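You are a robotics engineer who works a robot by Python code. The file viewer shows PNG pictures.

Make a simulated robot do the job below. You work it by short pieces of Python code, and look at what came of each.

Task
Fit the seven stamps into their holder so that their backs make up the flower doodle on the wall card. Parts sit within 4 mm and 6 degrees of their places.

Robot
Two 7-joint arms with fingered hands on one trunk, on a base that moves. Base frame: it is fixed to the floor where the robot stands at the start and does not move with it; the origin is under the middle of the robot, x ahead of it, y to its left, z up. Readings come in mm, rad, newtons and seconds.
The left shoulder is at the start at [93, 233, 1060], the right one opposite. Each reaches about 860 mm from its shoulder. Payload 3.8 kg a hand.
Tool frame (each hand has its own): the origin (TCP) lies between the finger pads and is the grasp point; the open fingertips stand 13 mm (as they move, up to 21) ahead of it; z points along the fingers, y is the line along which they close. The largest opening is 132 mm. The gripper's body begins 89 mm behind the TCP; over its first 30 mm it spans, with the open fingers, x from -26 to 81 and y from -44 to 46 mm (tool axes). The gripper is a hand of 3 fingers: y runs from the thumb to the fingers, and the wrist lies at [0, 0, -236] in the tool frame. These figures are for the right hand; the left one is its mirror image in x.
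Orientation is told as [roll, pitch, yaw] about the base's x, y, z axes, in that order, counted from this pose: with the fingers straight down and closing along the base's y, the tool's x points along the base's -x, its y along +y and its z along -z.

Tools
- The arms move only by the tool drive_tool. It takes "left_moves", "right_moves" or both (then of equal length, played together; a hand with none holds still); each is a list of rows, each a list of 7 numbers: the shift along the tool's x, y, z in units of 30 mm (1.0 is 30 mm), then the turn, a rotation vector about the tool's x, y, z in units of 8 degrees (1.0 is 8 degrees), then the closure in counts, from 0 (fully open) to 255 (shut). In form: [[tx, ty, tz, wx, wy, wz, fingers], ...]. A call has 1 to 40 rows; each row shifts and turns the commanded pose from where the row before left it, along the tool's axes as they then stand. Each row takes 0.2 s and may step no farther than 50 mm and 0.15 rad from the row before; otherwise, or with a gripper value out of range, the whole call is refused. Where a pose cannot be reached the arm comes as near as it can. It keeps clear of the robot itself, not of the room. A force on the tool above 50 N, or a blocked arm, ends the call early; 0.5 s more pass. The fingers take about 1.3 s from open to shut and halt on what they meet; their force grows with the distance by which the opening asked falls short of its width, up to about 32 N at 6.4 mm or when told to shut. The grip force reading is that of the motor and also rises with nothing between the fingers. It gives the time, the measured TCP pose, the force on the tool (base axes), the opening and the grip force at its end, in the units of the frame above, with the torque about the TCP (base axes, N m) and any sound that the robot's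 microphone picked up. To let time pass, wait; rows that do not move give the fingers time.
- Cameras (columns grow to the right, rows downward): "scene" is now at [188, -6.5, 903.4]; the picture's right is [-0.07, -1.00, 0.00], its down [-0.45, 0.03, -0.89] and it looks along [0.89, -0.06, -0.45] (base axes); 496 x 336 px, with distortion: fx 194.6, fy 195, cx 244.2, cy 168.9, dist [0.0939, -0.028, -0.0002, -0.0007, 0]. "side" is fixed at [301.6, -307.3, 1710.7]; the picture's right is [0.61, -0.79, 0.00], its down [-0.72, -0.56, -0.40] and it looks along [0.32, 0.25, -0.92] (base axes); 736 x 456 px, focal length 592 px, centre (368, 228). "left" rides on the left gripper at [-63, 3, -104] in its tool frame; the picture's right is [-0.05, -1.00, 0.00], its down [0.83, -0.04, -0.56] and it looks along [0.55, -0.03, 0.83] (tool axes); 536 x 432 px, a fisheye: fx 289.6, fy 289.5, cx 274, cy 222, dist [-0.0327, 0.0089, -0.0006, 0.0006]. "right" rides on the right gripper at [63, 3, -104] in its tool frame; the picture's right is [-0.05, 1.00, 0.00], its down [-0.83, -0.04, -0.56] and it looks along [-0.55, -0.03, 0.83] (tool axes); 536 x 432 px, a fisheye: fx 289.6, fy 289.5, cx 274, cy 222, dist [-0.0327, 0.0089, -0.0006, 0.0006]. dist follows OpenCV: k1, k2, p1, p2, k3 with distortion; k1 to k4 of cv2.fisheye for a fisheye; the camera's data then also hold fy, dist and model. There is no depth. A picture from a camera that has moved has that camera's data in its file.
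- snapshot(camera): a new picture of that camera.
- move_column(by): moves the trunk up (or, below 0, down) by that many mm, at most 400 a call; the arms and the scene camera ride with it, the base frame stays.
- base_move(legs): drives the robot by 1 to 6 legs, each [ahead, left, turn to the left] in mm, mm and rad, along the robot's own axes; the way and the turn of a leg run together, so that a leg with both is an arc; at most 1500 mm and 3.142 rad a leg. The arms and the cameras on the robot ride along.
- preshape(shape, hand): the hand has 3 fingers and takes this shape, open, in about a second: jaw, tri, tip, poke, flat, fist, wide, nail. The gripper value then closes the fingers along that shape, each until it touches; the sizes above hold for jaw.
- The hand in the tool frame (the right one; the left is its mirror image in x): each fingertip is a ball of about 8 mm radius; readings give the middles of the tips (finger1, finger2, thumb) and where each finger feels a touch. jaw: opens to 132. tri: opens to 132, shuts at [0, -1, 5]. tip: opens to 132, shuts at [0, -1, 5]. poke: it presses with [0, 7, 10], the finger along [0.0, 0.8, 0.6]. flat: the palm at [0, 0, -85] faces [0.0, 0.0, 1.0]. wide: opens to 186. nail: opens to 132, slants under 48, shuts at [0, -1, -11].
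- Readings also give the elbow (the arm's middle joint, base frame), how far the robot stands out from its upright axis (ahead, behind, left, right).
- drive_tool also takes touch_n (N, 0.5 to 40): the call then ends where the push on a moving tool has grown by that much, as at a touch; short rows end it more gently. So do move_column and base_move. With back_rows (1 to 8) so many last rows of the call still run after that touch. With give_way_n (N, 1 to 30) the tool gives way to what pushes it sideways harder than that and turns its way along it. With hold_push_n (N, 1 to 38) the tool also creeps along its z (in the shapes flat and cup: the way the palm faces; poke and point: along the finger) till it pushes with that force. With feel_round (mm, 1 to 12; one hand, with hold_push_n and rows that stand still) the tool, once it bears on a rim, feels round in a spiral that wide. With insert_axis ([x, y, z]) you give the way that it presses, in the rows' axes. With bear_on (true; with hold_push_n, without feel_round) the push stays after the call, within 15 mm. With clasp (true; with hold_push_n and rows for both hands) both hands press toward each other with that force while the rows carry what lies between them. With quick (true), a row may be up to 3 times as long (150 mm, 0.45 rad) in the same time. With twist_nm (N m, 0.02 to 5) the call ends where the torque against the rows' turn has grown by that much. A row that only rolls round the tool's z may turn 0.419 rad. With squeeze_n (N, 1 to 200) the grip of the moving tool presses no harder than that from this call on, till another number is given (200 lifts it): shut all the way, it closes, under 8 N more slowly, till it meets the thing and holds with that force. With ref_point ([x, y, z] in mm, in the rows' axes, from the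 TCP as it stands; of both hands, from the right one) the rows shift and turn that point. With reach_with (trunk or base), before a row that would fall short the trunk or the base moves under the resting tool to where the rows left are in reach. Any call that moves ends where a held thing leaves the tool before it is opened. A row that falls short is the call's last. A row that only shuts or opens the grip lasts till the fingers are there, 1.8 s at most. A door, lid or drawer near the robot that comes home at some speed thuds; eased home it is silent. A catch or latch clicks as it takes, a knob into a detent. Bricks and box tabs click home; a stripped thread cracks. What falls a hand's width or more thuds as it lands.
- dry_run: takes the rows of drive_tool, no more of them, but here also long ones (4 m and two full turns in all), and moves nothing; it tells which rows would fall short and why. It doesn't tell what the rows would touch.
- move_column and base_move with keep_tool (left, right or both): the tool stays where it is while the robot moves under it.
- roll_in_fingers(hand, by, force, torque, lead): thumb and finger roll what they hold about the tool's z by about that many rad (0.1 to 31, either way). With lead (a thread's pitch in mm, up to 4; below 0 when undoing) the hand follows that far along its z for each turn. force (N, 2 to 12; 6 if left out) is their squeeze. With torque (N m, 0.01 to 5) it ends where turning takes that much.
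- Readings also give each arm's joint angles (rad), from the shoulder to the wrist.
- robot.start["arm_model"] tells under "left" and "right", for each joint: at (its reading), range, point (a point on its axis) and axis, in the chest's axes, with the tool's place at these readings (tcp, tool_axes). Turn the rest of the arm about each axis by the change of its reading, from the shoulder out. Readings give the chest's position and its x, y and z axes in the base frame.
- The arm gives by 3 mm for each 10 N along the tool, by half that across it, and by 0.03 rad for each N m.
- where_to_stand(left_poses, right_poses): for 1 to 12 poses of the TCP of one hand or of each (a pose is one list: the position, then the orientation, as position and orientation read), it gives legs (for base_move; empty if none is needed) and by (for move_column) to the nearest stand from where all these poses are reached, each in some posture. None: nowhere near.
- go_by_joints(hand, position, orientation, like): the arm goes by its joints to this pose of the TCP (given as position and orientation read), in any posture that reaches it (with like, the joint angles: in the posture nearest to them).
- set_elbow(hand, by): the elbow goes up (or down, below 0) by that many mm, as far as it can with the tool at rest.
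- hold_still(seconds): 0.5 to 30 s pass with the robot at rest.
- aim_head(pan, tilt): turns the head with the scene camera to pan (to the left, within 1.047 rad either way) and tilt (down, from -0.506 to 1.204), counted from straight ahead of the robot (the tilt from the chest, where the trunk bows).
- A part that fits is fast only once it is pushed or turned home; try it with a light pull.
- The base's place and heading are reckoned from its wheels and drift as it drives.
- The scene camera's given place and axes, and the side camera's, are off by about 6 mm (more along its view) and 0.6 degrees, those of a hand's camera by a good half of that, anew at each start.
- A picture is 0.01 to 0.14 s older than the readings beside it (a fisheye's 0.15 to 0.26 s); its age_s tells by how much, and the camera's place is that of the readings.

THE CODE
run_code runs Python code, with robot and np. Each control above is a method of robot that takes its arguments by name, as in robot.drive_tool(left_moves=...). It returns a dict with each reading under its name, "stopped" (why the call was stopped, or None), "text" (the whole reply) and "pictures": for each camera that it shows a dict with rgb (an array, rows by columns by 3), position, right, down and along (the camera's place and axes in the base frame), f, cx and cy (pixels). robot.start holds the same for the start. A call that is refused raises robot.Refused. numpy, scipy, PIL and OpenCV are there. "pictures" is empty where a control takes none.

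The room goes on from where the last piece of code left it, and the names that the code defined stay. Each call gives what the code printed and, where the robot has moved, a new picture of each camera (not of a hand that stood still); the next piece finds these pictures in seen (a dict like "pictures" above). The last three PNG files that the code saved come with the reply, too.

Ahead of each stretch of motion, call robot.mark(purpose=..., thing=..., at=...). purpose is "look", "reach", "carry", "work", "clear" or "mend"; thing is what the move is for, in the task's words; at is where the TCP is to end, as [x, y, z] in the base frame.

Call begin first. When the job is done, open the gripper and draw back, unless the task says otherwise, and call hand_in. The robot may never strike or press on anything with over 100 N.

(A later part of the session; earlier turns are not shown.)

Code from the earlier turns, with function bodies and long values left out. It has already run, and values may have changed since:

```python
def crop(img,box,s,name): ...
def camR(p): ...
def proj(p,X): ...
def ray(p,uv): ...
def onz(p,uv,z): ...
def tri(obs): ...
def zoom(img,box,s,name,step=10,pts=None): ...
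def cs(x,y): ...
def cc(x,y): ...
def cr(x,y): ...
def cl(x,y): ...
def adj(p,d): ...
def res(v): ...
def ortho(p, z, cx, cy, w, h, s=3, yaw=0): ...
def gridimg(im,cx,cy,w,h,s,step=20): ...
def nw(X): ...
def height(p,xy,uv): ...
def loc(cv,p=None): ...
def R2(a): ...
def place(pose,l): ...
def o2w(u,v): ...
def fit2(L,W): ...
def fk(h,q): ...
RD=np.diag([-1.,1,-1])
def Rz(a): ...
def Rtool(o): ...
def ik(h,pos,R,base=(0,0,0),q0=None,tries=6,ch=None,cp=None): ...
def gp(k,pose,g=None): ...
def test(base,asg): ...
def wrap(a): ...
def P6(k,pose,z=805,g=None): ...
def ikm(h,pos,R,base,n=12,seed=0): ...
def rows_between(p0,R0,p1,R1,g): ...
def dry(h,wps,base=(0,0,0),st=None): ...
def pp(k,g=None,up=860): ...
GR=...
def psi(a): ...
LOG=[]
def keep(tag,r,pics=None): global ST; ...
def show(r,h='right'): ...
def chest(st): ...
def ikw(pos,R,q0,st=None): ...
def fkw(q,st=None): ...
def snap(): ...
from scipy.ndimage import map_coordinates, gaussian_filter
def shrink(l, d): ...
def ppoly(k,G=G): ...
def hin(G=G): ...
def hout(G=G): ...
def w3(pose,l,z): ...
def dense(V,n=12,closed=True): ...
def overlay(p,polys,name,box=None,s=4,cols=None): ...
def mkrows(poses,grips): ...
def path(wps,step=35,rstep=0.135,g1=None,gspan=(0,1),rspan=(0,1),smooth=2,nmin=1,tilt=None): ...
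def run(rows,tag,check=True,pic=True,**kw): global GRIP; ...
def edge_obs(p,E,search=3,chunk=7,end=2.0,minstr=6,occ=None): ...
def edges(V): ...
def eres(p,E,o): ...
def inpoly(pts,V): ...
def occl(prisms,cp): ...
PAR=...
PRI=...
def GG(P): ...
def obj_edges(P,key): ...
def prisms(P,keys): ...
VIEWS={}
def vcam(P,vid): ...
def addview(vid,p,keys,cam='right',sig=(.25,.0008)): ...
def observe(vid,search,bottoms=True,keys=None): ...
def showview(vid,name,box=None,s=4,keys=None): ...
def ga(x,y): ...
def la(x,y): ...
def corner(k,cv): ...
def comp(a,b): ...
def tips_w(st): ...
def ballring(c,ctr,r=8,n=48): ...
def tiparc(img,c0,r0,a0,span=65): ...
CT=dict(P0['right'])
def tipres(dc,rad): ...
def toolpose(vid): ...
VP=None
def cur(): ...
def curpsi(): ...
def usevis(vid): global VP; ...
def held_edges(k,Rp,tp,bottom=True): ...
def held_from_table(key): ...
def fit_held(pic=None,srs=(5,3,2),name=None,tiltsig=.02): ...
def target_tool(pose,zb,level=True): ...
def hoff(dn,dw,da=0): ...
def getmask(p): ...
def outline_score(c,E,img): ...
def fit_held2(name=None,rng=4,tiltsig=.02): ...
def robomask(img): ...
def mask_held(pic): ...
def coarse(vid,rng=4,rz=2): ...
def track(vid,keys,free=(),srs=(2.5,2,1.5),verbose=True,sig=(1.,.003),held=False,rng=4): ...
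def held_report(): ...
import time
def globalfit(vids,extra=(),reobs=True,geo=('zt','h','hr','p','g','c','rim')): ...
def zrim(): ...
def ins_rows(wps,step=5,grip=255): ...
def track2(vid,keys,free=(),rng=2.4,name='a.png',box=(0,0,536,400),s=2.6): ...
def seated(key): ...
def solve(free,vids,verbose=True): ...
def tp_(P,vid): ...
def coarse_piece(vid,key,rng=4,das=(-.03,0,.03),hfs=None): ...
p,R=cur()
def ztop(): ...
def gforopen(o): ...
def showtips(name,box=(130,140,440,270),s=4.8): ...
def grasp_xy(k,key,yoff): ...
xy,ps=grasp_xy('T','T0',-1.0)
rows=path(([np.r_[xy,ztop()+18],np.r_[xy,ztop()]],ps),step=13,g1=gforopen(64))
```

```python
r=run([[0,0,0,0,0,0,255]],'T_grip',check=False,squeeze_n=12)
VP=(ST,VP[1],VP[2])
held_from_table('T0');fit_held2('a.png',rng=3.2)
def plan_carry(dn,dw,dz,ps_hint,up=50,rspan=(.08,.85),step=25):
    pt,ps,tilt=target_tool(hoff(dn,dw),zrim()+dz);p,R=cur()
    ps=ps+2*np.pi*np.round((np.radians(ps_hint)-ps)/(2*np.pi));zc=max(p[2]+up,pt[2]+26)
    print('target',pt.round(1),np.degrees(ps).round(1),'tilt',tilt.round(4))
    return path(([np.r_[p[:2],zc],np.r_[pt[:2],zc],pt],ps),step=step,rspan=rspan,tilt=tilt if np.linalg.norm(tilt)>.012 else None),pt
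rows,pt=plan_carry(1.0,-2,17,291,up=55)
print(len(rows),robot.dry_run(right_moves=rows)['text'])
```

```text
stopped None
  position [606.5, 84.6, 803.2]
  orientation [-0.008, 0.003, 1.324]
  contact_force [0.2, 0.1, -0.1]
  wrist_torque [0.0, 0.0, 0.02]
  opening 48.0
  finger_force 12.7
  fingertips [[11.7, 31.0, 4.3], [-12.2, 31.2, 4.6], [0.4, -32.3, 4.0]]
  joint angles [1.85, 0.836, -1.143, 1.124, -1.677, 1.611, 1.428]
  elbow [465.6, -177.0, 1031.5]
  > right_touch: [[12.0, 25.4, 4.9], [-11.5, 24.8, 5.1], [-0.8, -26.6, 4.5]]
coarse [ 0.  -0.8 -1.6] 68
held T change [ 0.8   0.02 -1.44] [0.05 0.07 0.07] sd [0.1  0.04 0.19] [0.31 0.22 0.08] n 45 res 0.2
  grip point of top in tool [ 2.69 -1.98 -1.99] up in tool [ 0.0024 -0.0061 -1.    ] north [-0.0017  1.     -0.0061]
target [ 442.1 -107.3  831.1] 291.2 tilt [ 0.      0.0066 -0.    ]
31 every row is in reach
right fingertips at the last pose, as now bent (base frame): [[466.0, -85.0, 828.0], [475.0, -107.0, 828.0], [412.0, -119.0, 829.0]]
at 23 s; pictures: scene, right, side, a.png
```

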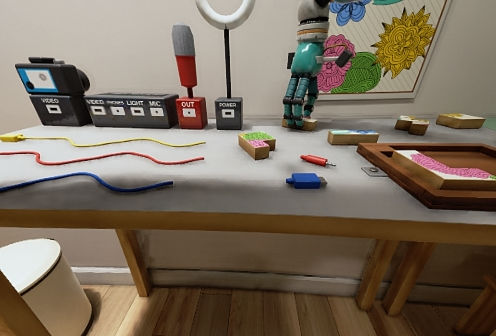

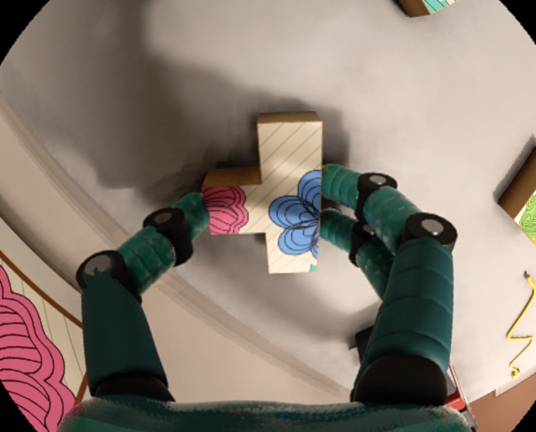

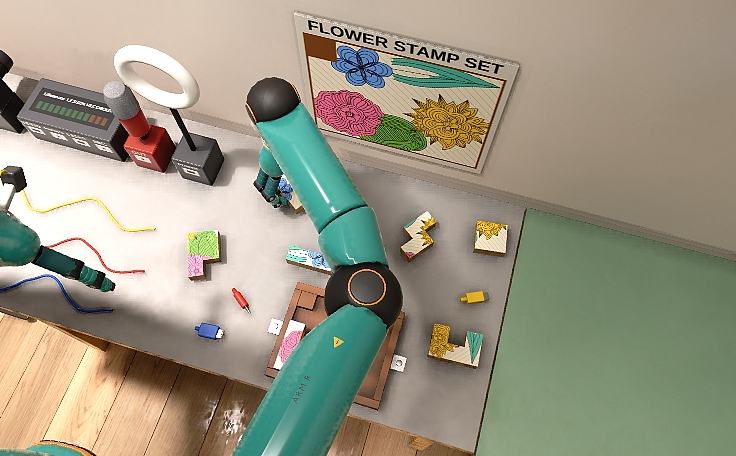

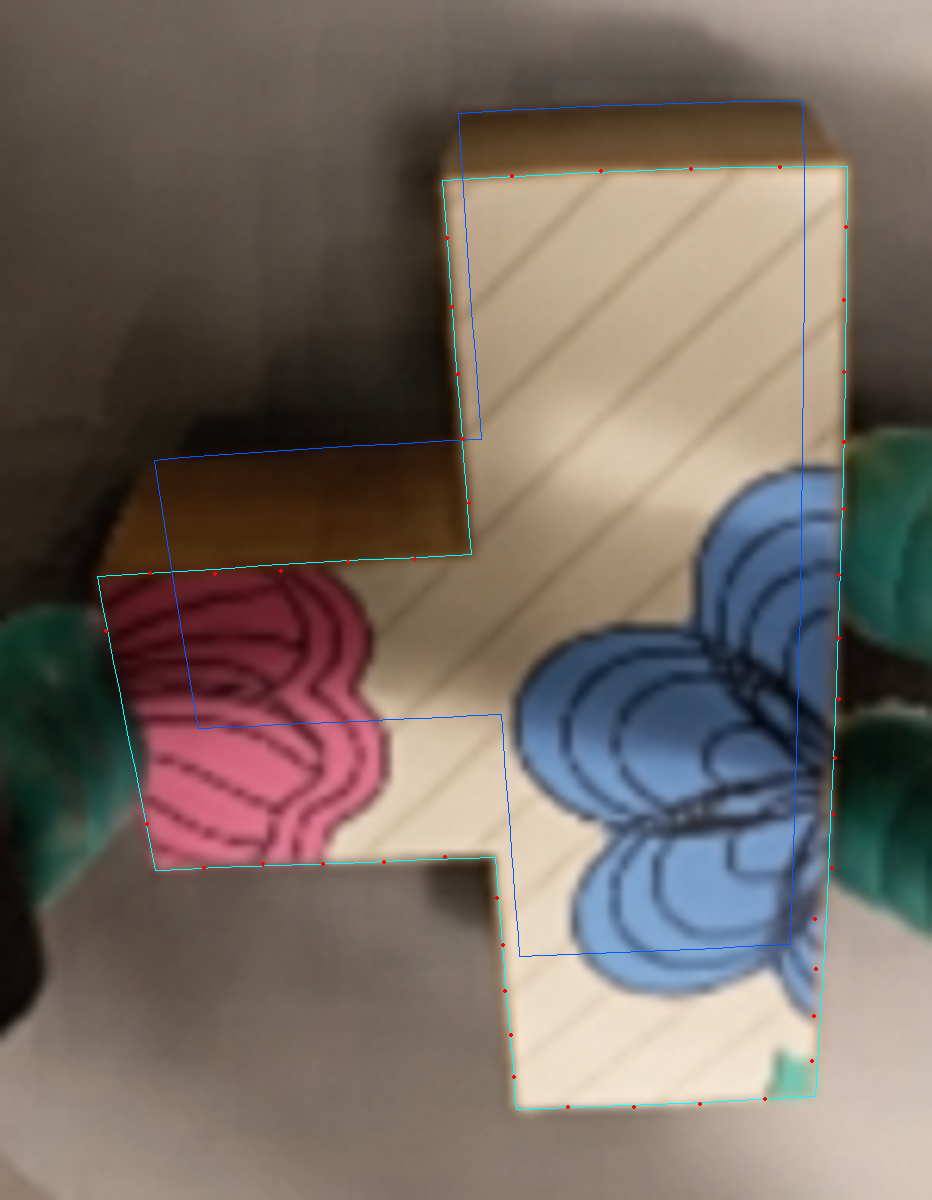

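```python
robot.mark(purpose='carry',thing='T-shaped stamp (blue flower, pink stem)',at=[float(pt[0]),float(pt[1]),808])
r=run(rows,'T_over')
fit_held2(rng=1.6);track('To',['H','L1','I0','S0','O0','U0'],held=True,rng=4.8);held_report();showview('To','a.png',(0,0,536,400),2.6)
```

```text
stopped None
  position [442.3, -106.8, 833.3]
  orientation [-0.005, -0.003, -1.203]
  contact_force [-0.4, 0.4, -1.1]
  wrist_torque [0.0, 0.0, -0.01]
  opening 47.4
  finger_force 12.0
  fingertips [[11.7, 31.0, 4.3], [-12.2, 31.2, 4.6], [0.4, -32.3, 4.0]]
  joint angles [1.569, 1.564, -0.977, 2.239, -1.477, 1.527, -1.934]
  elbow [415.1, -401.4, 1079.5]
  > right_touch: [[12.1, 26.0, 5.0], [-10.8, 26.1, 5.1], [0.2, -25.7, 3.4]]
coarse [0. 0. 0.] 77
held T change [ 0.04  0.2  -0.03] [-0.53 -0.17  0.11] sd [0.09 0.03 0.17] [0.32 0.21 0.07] n 46 res 0.2
  grip point of top in tool [ 2.73 -1.78 -2.02] up in tool [ 0.0054 -0.0154 -0.9999] north [-0.0035  0.9999 -0.0155]
coarse [ 4.  -1.6  2. ] 54
v_To [ 2.6948  2.6395 -1.0307 -0.0018  0.001  -0.0023] +- [0.105 0.092 0.053 0.    0.    0.   ]
To {'H': (117, 0.22), 'L1': (33, 0.36), 'I0': (36, 0.25), 'S0': (28, 0.14), 'O0': (20, 0.33), 'U0': (46, 0.27)}
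held bottom vs nominal: north,west [ 4.72 -4.57] yaw deg 0.03 z over rim [19.9 20.7 20.5 20.2 20.  19.8 20.  19.7]
at 30 s; pictures: scene, right, side, a.png
```

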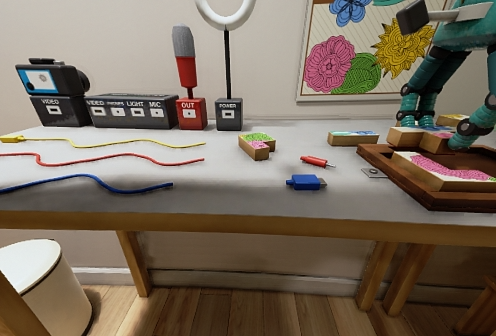

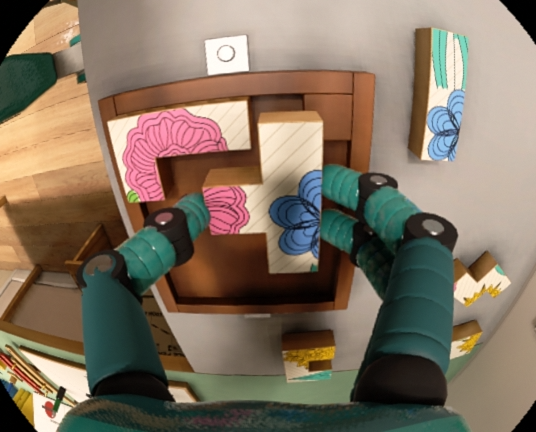

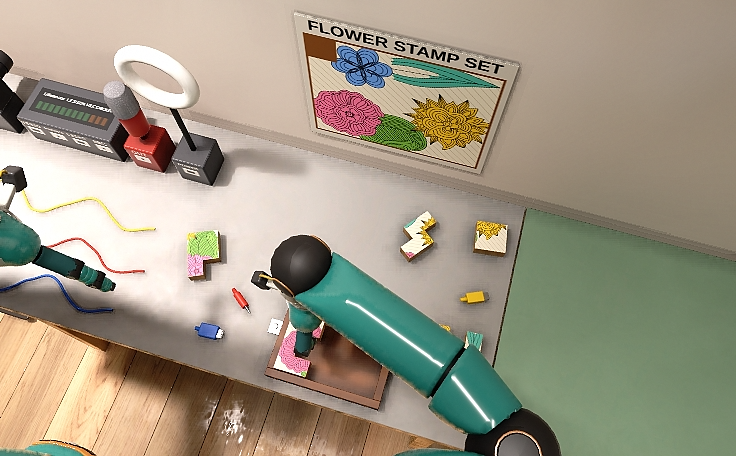

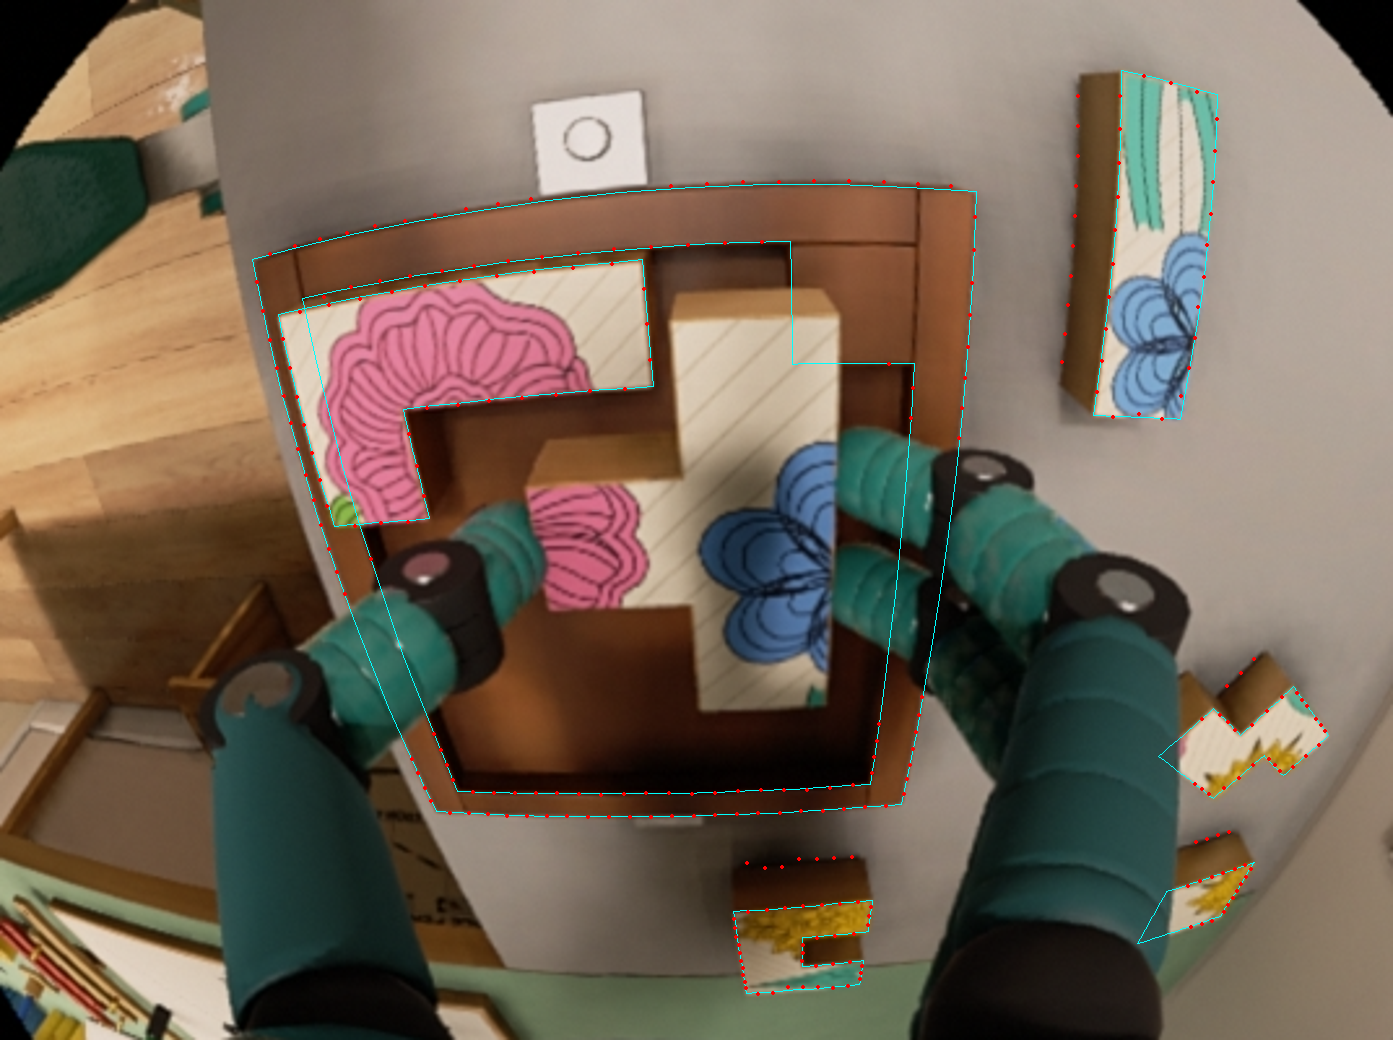

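```python
PRI['dc']=(np.array([3.6,0.,-6,0,0,0]),np.r_[.5,2,5,[.006]*3])
for v in ['To','Th']: PRI['v_'+v]=(np.zeros(6),np.r_[[1.]*3,[.003]*3])
VG=['go','Lh','Ld2','Li2','Lr','Th','To','side1']
t=time.time();globalfit(VG,extra=['hf']);print(time.time()-t);seated('L1');print('cam in tool',adj(CT,PAR['dc'])['position'])
usevis('To');fit_held2(rng=2.4);held_report();print(cur()[0],ST['right_position'])
```

```text
H [ 438.7095 -144.0685    0.3661] +- [0.496 0.532 0.003]
I0 [564.8728   6.688   -2.7706] +- [0.572 0.591 0.003]
L0 [659.4683 -75.4478  -0.433 ] +- [0.571 0.739 0.004]
L0b [609.8585 -94.3958  -0.4295] +- [0.564 0.641 0.004]
L1 [ 437.9709 -143.8332    0.3675] +- [0.506 0.534 0.003]
O0 [ 745.0418 -175.1495    0.4941] +- [0.804 0.961 0.006]
P0 [402.4734 158.2671   2.359 ] +- [0.942 0.782 0.006]
S0 [ 648.3903 -149.2909    1.2797] +- [0.586 0.718 0.004]
T0 [628.4724 117.8678   2.8948] +- [0.83  0.772 0.003]
U0 [ 585.6972 -249.5287   -1.1549] +- [0.693 0.675 0.004]
v_go [-0.5256 -1.8297 -0.9547 -0.0032 -0.0001  0.0085] +- [0.513 0.46  0.462 0.001 0.001 0.001]
v_Lh [ 0.0862 -0.4162  0.4263  0.0013  0.0021  0.0001] +- [0.536 0.542 0.452 0.002 0.001 0.001]
v_Ld2 [-0.5699  0.5373  0.3013  0.0006 -0.0001 -0.004 ] +- [0.485 0.489 0.437 0.002 0.002 0.002]
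v_Li2 [-0.5198 -1.0405  1.8286  0.0007  0.0016  0.0006] +- [0.525 0.542 0.461 0.001 0.001 0.001]
v_Lr [-0.1201  0.1683  0.8738 -0.0009 -0.0022 -0.0015] +- [0.524 0.539 0.46  0.001 0.001 0.001]
v_Th [ 1.2948  0.5582 -0.205   0.001   0.0002  0.0015] +- [0.64  0.566 0.468 0.002 0.003 0.002]
v_To [ 1.0351  1.8965 -2.1919  0.0005  0.0003 -0.0039] +- [0.737 0.766 0.59  0.001 0.001 0.001]
ds [-6.8843  1.8716 -2.8639 -0.0021  0.0076  0.017 ] +- [2.252 2.052 1.749 0.002 0.002 0.003]
dc [ 3.7702 -0.019  -8.4853  0.0001  0.0071  0.0054] +- [0.36  0.517 0.542 0.001 0.002 0.003]
zt [781.33] +- [0.641]
h [20.62] +- [0.069]
hr [14.47] +- [0.119]
p [25.99] +- [0.043]
g [1.03] +- [0.044]
c [0.87] +- [0.074]
rim [11.78] +- [0.039]
hf [6.81] +- [0.147]
go {'H': (122, 0.1), 'L0': (44, 0.22), 'T0': (36, 0.17), 'I0': (35, 0.22), 'P0': (6, 0.55), 'O0': (41, 0.12), 'U0': (40, 0.22), 'S0': (20, 0.16)}
Lh {'H': (6, 0.25), 'L0': (43, 0.17), 'T0': (11, 0.15), 'I0': (37, 0.13), 'P0': (14, 0.12), 'S0': (14, 0.11)}
Ld2 {'L0b': (28, 0.18), 'I0': (36, 0.13), 'T0': (28, 0.14)}
Li2 {'H': (48, 0.1), 'I0': (32, 0.21), 'T0': (36, 0.25), 'P0': (29, 0.07)}
Lr {'H': (64, 0.13), 'I0': (33, 0.19), 'T0': (35, 0.21), 'P0': (30, 0.08), 'L1': (31, 0.14)}
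Th {'T0': (36, 0.19), 'I0': (6, 0.5)}
To {'H': (120, 0.18), 'L1': (33, 0.15), 'I0': (36, 0.27), 'S0': (28, 0.14), 'O0': (20, 0.25), 'U0': (46, 0.24)}
side1 {'H': (143, 0.26), 'T0': (31, 0.13), 'L0': (33, 0.11), 'I0': (22, 0.08), 'O0': (27, 0.12), 'S0': (32, 0.05), 'U0': (39, 0.06)}
22.26956033706665
L1 north,west [-0.68  0.44] yaw 0.08 range n -0.7 -0.6 w 0.4 0.5
cam in tool [  67.5179401     7.01368217 -111.04936096]
coarse [ 0.  -0.8  1.6] 78
held T change [ 0.22 -0.3  -0.38] [-0.2   0.06  0.1 ] sd [0.09 0.03 0.17] [0.32 0.21 0.07] n 46 res 0.2
  grip point of top in tool [ 2.15 -0.48 -2.4 ] up in tool [ 0.0044 -0.0189 -0.9998] north [-0.0053  0.9998 -0.0189]
held bottom vs nominal: north,west [ 4.72 -4.64] yaw deg 0.08 z over rim [20.5 21.1 20.8 20.6 20.3 20.2 20.5 20.3]
[ 443.91704394 -107.43226834  834.55980083] [442.3, -106.8, 833.3]
at 30 s; pictures: none, as the robot has not moved
```

```python
rows=ins_rows([(1.2,-2,17),(1.2,-2,4)],step=5)
r=run(rows,'T_in',touch_n=4)
KT=['H','L1','I0','U0']
track2('Ti',KT,rng=3.2,name=None)
```

```text
stopped None
  position [438.6, -105.2, 817.4]
  orientation [-0.017, 0.007, -1.203]
  contact_force [0.1, 0.7, -0.6]
  wrist_torque [-0.02, -0.03, 0.02]
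  opening 47.4
  finger_force 11.9
  fingertips [[11.7, 31.0, 4.3], [-12.2, 31.2, 4.6], [0.4, -32.3, 4.0]]
  joint angles [1.534, 1.55, -0.993, 2.244, -1.508, 1.494, -1.925]
  elbow [416.0, -403.6, 1074.1]
  > right_touch: [[11.8, 26.6, 4.9], [-10.9, 25.9, 5.6], [0.1, -25.4, 4.2]]
coarse [0. 0. 0.] 84
held T change [ 0.1  -0.01 -0.11] [ 0.13 -0.04 -0.04] sd [0.09 0.03 0.17] [0.32 0.21 0.07] n 46 res 0.18
  grip point of top in tool [ 2.26 -0.49 -2.5 ] up in tool [ 0.005  -0.0167 -0.9998] north [-0.0046  0.9998 -0.0167]
coarse [ 1.6 -3.2  1. ] 55
v_Ti [ 0.5849  2.6464  0.5479 -0.0007 -0.0017 -0.0056] +- [0.174 0.07  0.046 0.    0.001 0.   ]
Ti {'H': (120, 0.15), 'L1': (25, 0.11), 'I0': (36, 0.22), 'U0': (46, 0.23)}
held bottom vs nominal: north,west [ 0.28 -2.26] yaw deg 0.05 z over rim [2.2 2.1 2.2 2.2 2.2 2.3 2.2 2.2]
at 31 s; pictures: scene, right, side
```

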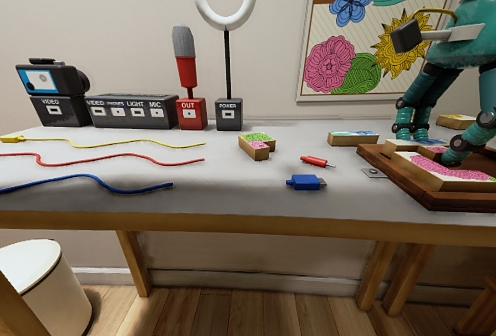

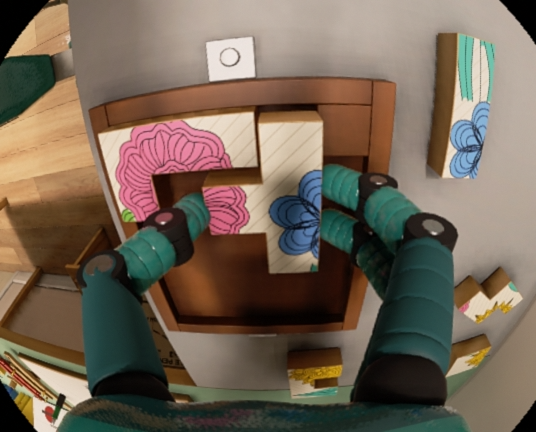

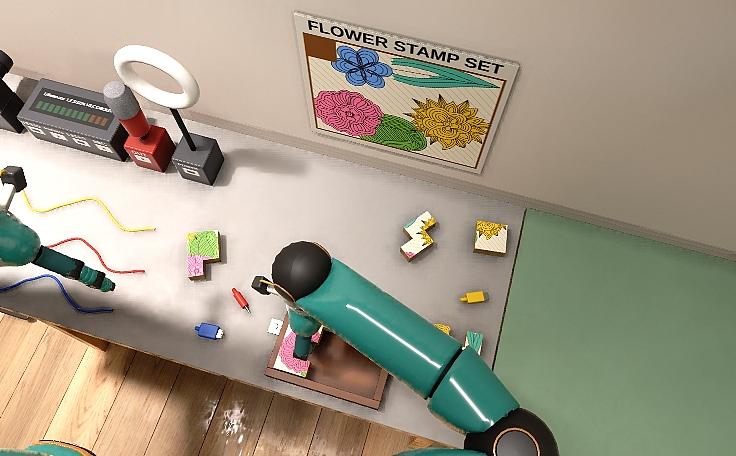

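```python
rows=ins_rows([(0.2,-2,-2),(0.4,0.4,-4.3)],step=2.5)
r=run(rows,'T_in2',touch_n=4,check=False)
track2('Ti2',KT,rng=3.2,name=None)
```

```text
stopped None
  position [437.6, -103.5, 810.7]
  orientation [-0.015, 0.007, -1.203]
  contact_force [0.2, 0.0, -0.2]
  wrist_torque [0.02, 0.0, -0.02]
  opening 47.4
  finger_force 12.3
  fingertips [[11.7, 31.0, 4.3], [-12.2, 31.2, 4.6], [0.4, -32.3, 4.0]]
  joint angles [1.525, 1.536, -0.998, 2.243, -1.525, 1.489, -1.916]
  elbow [417.0, -402.3, 1068.3]
  > right_touch: [[11.8, 26.4, 5.9], [-10.1, 26.4, 5.4], [1.1, -26.6, 4.1]]
coarse [0. 0. 0.] 83
held T change [ 0.12 -0.03 -0.13] [ 0.34 -0.03 -0.01] sd [0.09 0.03 0.16] [0.3  0.2  0.07] n 46 res 0.12
  grip point of top in tool [ 2.38 -0.52 -2.63] up in tool [ 0.0054 -0.0108 -0.9999] north [-0.0045  0.9999 -0.0108]
coarse [-0.  -2.4 -2. ] 54
v_Ti2 [-0.2638  0.26    2.8069 -0.001  -0.003  -0.0056] +- [0.148 0.068 0.045 0.    0.001 0.   ]
Ti2 {'H': (106, 0.13), 'L1': (25, 0.16), 'I0': (36, 0.28), 'U0': (39, 0.26)}
held bottom vs nominal: north,west [ 0.38 -0.05] yaw deg -0.01 z over rim [-5.7 -5.8 -5.6 -5.6 -5.4 -5.4 -5.6 -5.5]
at 32 s; pictures: scene, right, side
```

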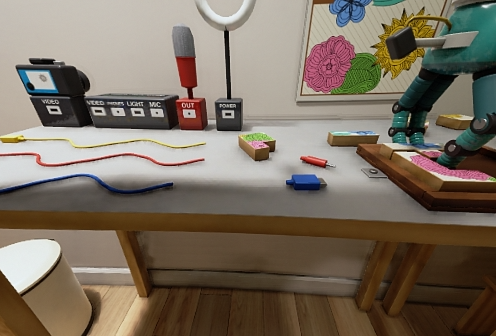

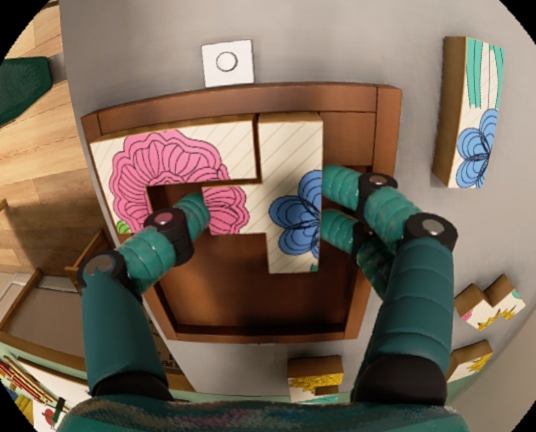

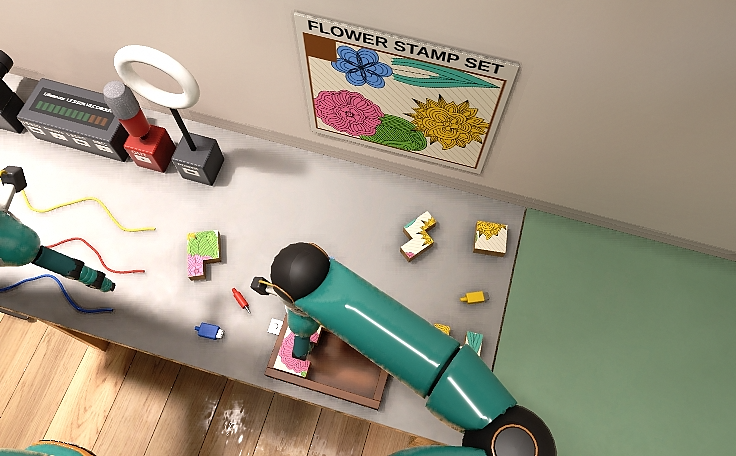

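```python
robot.mark(purpose='clear',thing='T-shaped stamp (blue flower, pink stem)',at=[438,-104,811])
def release(k,g,prev,keys,dn=0,dw=0):
    r=run([[0,0,0,0,0,0,g]],k+'_rel',check=False);vid=k+'r';key=k+'1'
    PAR[key]=hoff(dn,dw);addview(vid,LOG[-1][2]['right'],keys,sig=(1.,.003));PAR['v_'+vid]=PAR['v_'+prev].copy()
    VIEWS[vid]['keys'].append(key);coarse(vid,2.4,2);coarse_piece(vid,key,2.4,(-.015,0,.015))
    for sr in (2,1.5):
        observe(vid,sr);solve(['v_'+vid]+[x for x in VIEWS[vid]['keys'] if x.endswith('1')],[vid],verbose=sr==1.5)
    for x in VIEWS[vid]['keys']:
        if x.endswith('1'): seated(x)
    usevis(vid)
release('T',143,'Ti2',KT,.4,0)
showview('Tr','a.png',(60,60,440,360),3.6)
```

```text
stopped None
  position [437.6, -103.4, 810.8]
  orientation [-0.015, 0.007, -1.203]
  contact_force [-0.2, 0.0, 0.8]
  wrist_torque [0.01, 0.0, 0.02]
  opening 56.5
  finger_force 0.1
  fingertips [[12.3, 35.8, 5.3], [-12.6, 35.7, 5.4], [0.1, -37.4, 4.6]]
  joint angles [1.525, 1.536, -0.998, 2.243, -1.525, 1.489, -1.916]
  elbow [417.0, -402.3, 1068.3]
coarse [0.8 0.  0. ] 57
coarse T1 [0.  0.6 0. ] 6.8076238320515605 90
v_Tr [-0.1132 -0.0608  2.4494 -0.0012 -0.0021 -0.0049] +- [0.17  0.085 0.051 0.    0.001 0.   ]
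L1 [ 437.937  -143.6747    0.3682] +- [0.116 0.097 0.002]
T1 [ 439.0399 -143.2982    0.3672] +- [0.1   0.072 0.002]
Tr {'H': (135, 0.18), 'L1': (32, 0.09), 'I0': (34, 0.45), 'U0': (39, 0.19), 'T1': (31, 0.11)}
L1 north,west [-0.69  0.58] yaw 0.12 range n -0.7 -0.6 w 0.5 0.7
T1 north,west [0.54 0.62] yaw 0.06 range n 0.5 0.6 w 0.6 0.6
at 34 s; pictures: scene, right, side, a.png
```

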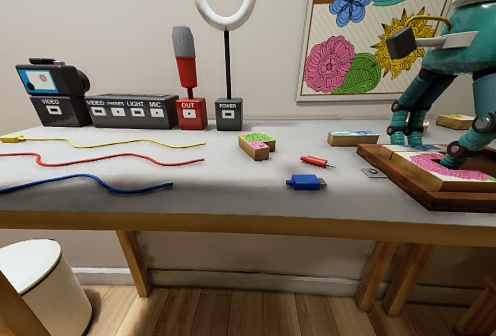

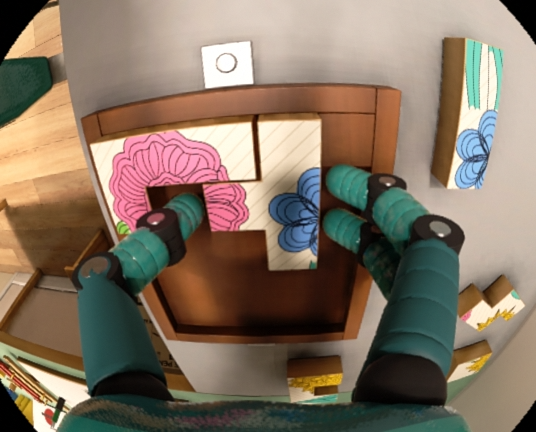

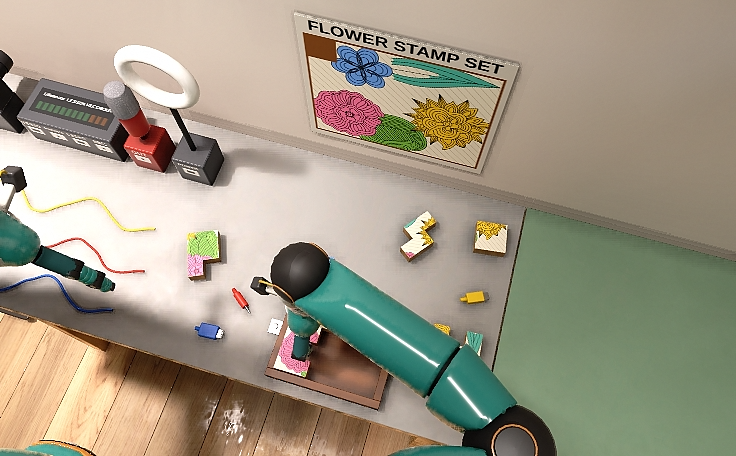

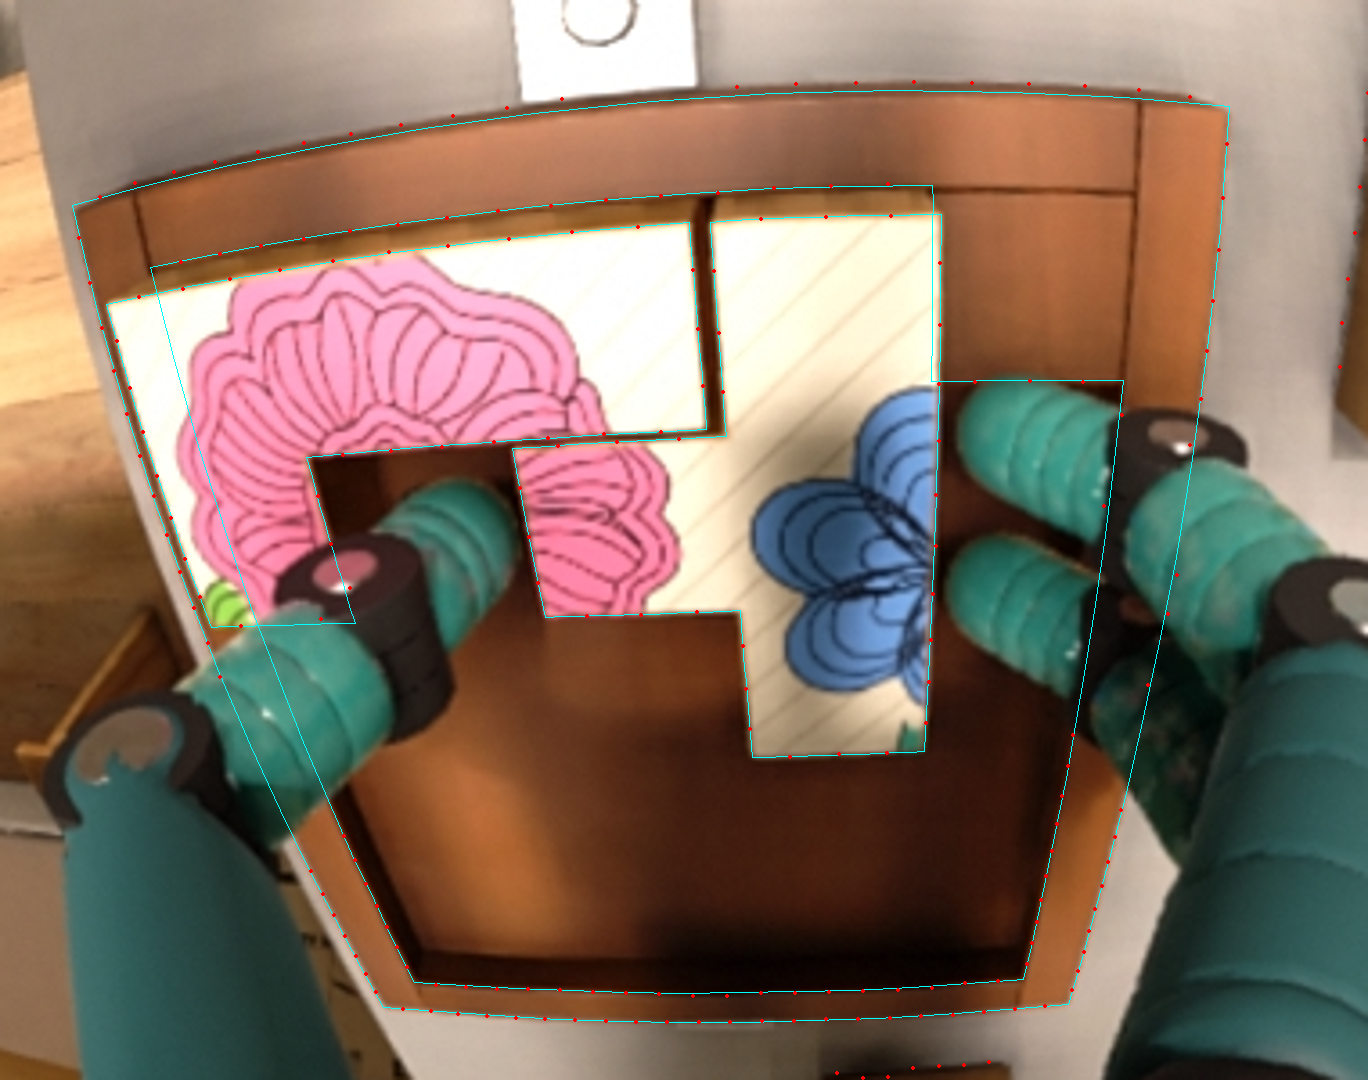

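```python
GR['P']=((2.85,4.0),180)
def go_hover(k,thing,opening,yoff=-.6,up=45,hov=32,step=32,rspan=(.15,.85)):
    p,R=cur();xy,ps=grasp_xy(k,k+'0',yoff)
    robot.mark(purpose='reach',thing=thing,at=[float(xy[0]),float(xy[1]),float(ztop())])
    zc=max(p[2]+up,ztop()+hov+28)
    rows=path(([np.r_[p[:2],zc],np.r_[xy,zc],np.r_[xy,ztop()+hov]],ps),step=step,rspan=rspan,g1=gforopen(opening),gspan=(.25,.8))
    print(len(rows),'rows to',xy.round(1),np.degrees(ps).round(1));return run(rows,k+'_hover')
r=go_hover('P','P-shaped stamp (green leaf)',66)
track('Ph',['P0','T0' ][:1]+['I0','H'],rng=4.8);solve(['P0','v_Ph'],['Ph'])
usevis('Ph');showview('Ph','a.png',(0,0,536,400),2.6);print(cur()[0],np.degrees(curpsi()),grasp_xy('P','P0',-.6))
```

```text
12 rows to [427.8 127.6] 225.2
stopped None
  position [428.7, 128.4, 833.6]
  orientation [0.003, 0.005, -2.359]
  contact_force [0.3, -0.7, -0.7]
  wrist_torque [0.01, -0.04, 0.0]
  opening 64.0
  finger_force 0.0
  fingertips [[12.1, 40.1, 5.1], [-11.1, 39.5, 5.1], [0.4, -40.4, 4.2]]
  joint angles [1.897, 0.817, -1.145, 1.703, -1.602, 1.674, -0.562]
  elbow [461.5, -168.2, 1039.5]
coarse [ 0.8 -1.6  0. ] 47
v_Ph [ 2.033   0.6532  0.4668 -0.0004 -0.0011 -0.0024] +- [0.167 0.231 0.19  0.001 0.001 0.   ]
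Ph {'P0': (38, 0.24), 'I0': (25, 0.26), 'H': (84, 0.09)}
P0 [401.664  159.628    2.3645] +- [0.265 0.252 0.002]
v_Ph [ 0.3814  0.1664 -0.0775 -0.0014  0.0001 -0.0028] +- [0.37  0.275 0.226 0.001 0.001 0.001]
Ph {'P0': (38, 0.19), 'I0': (25, 0.16), 'H': (84, 0.09)}
[428.42130703 127.61403003 833.72887152] 225.1492614114775 (array([427.16213311, 129.07940683]), np.float64(3.935290089494776))
at 36 s; pictures: scene, right, side, a.png
```

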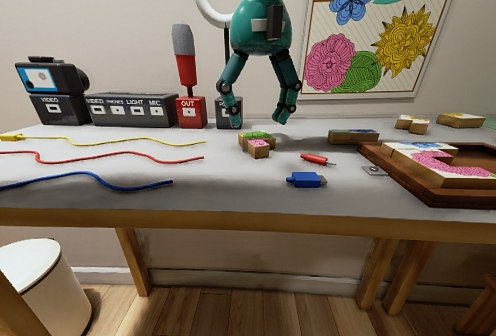

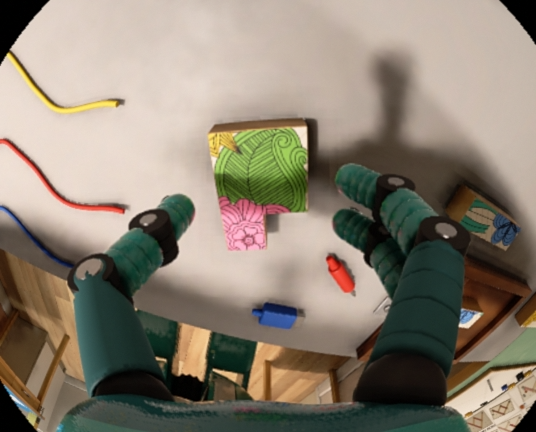

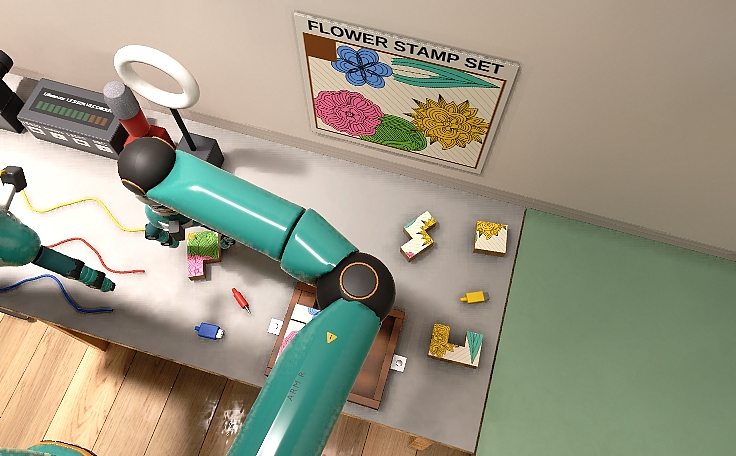

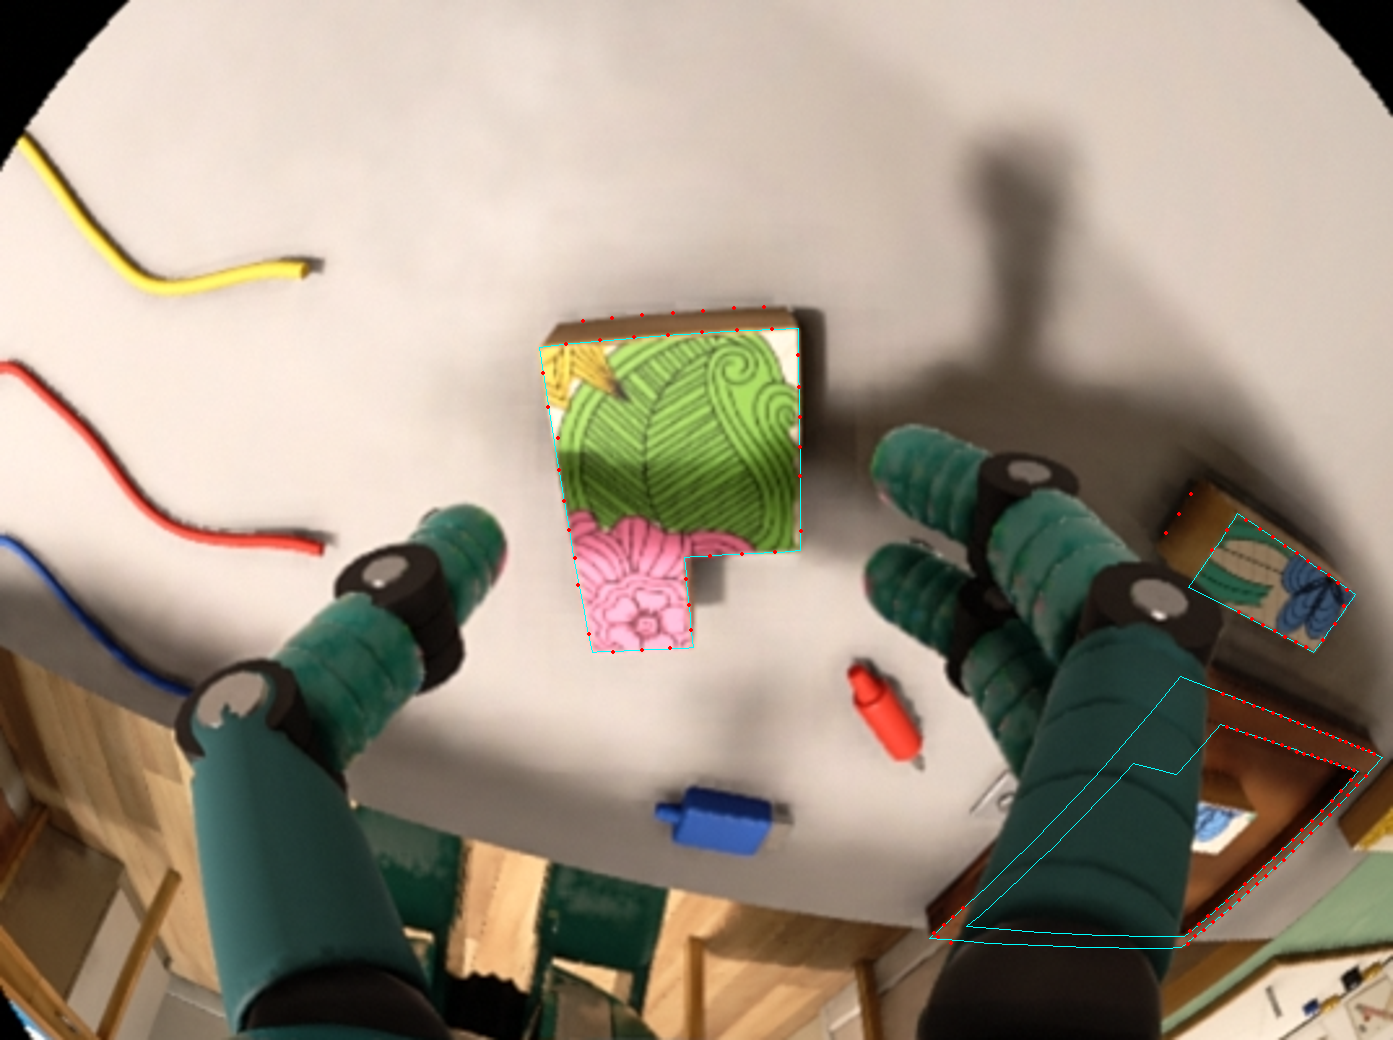

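```python
def go_down(k,dz=1.2,yoff=-.6,opening=None,keys=()):
    xy,ps=grasp_xy(k,k+'0',yoff)
    rows=path(([np.r_[xy,ztop()+20],np.r_[xy,ztop()+dz]],ps),step=12,g1=None if opening is None else gforopen(opening))
    r=run(rows,k+'_down');track(k+'d',[k+'0']+list(keys),rng=3);p,R=cur()
    print('error in tool axes',(R.T@(p-np.r_[xy,ztop()+dz])).round(2),np.degrees(curpsi()-ps).round(2))
go_down('P')
```

```text
stopped None
  position [425.1, 129.6, 805.0]
  orientation [0.002, 0.006, -2.357]
  contact_force [-0.7, 0.3, 0.7]
  wrist_torque [0.0, 0.01, 0.02]
  opening 64.0
  finger_force 0.0
  fingertips [[12.1, 40.1, 5.1], [-11.1, 39.5, 5.1], [0.4, -40.4, 4.2]]
  joint angles [1.854, 0.805, -1.169, 1.712, -1.649, 1.632, -0.557]
  elbow [463.4, -170.6, 1025.6]
coarse [-1.4  0.2  2. ] 54
v_Pd [-0.9726  1.6955 -2.37    0.0009 -0.0009 -0.0015] +- [0.36  0.315 0.194 0.002 0.003 0.002]
Pd {'P0': (35, 0.28)}
error in tool axes [-1.03 -1.43 -3.7 ] -0.29
at 37 s; pictures: scene, right, side
```

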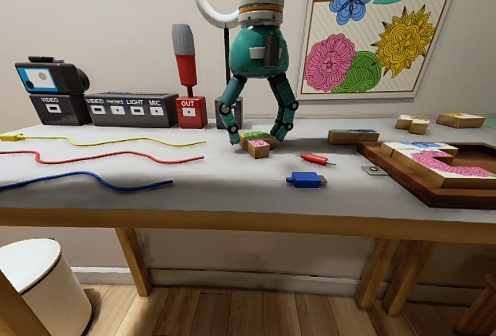

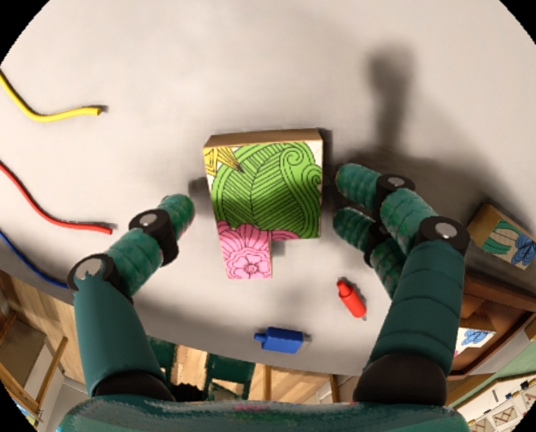

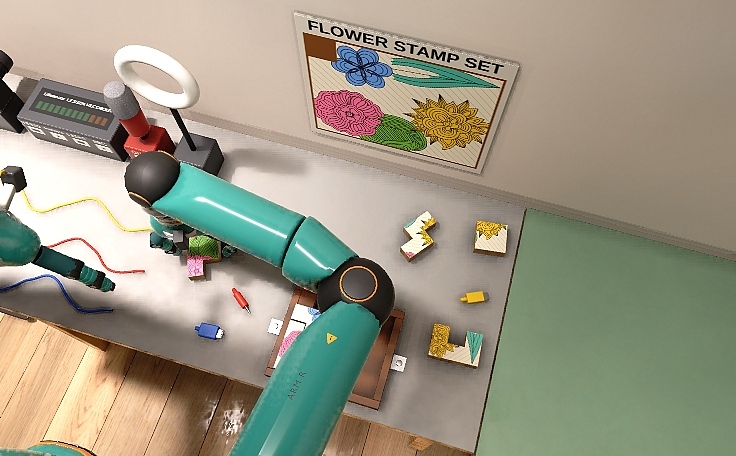

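```python
held_from_table('P0');fit_held2('a.png',rng=1.6);showview('Pd','b.png',(130,90,420,310),4.5)
```

```text
coarse [0. 0. 0.] 63
held P change [ 0.26  0.03 -0.33] [-0.25  0.23 -0.02] sd [0.08 0.04 0.13] [0.33 0.16 0.09] n 49 res 0.15
  grip point of top in tool [1.28 0.86 4.52] up in tool [ 0.0017 -0.006  -1.    ] north [-0.0055 -1.      0.0059]
at 37 s; pictures: a.png, b.png
```

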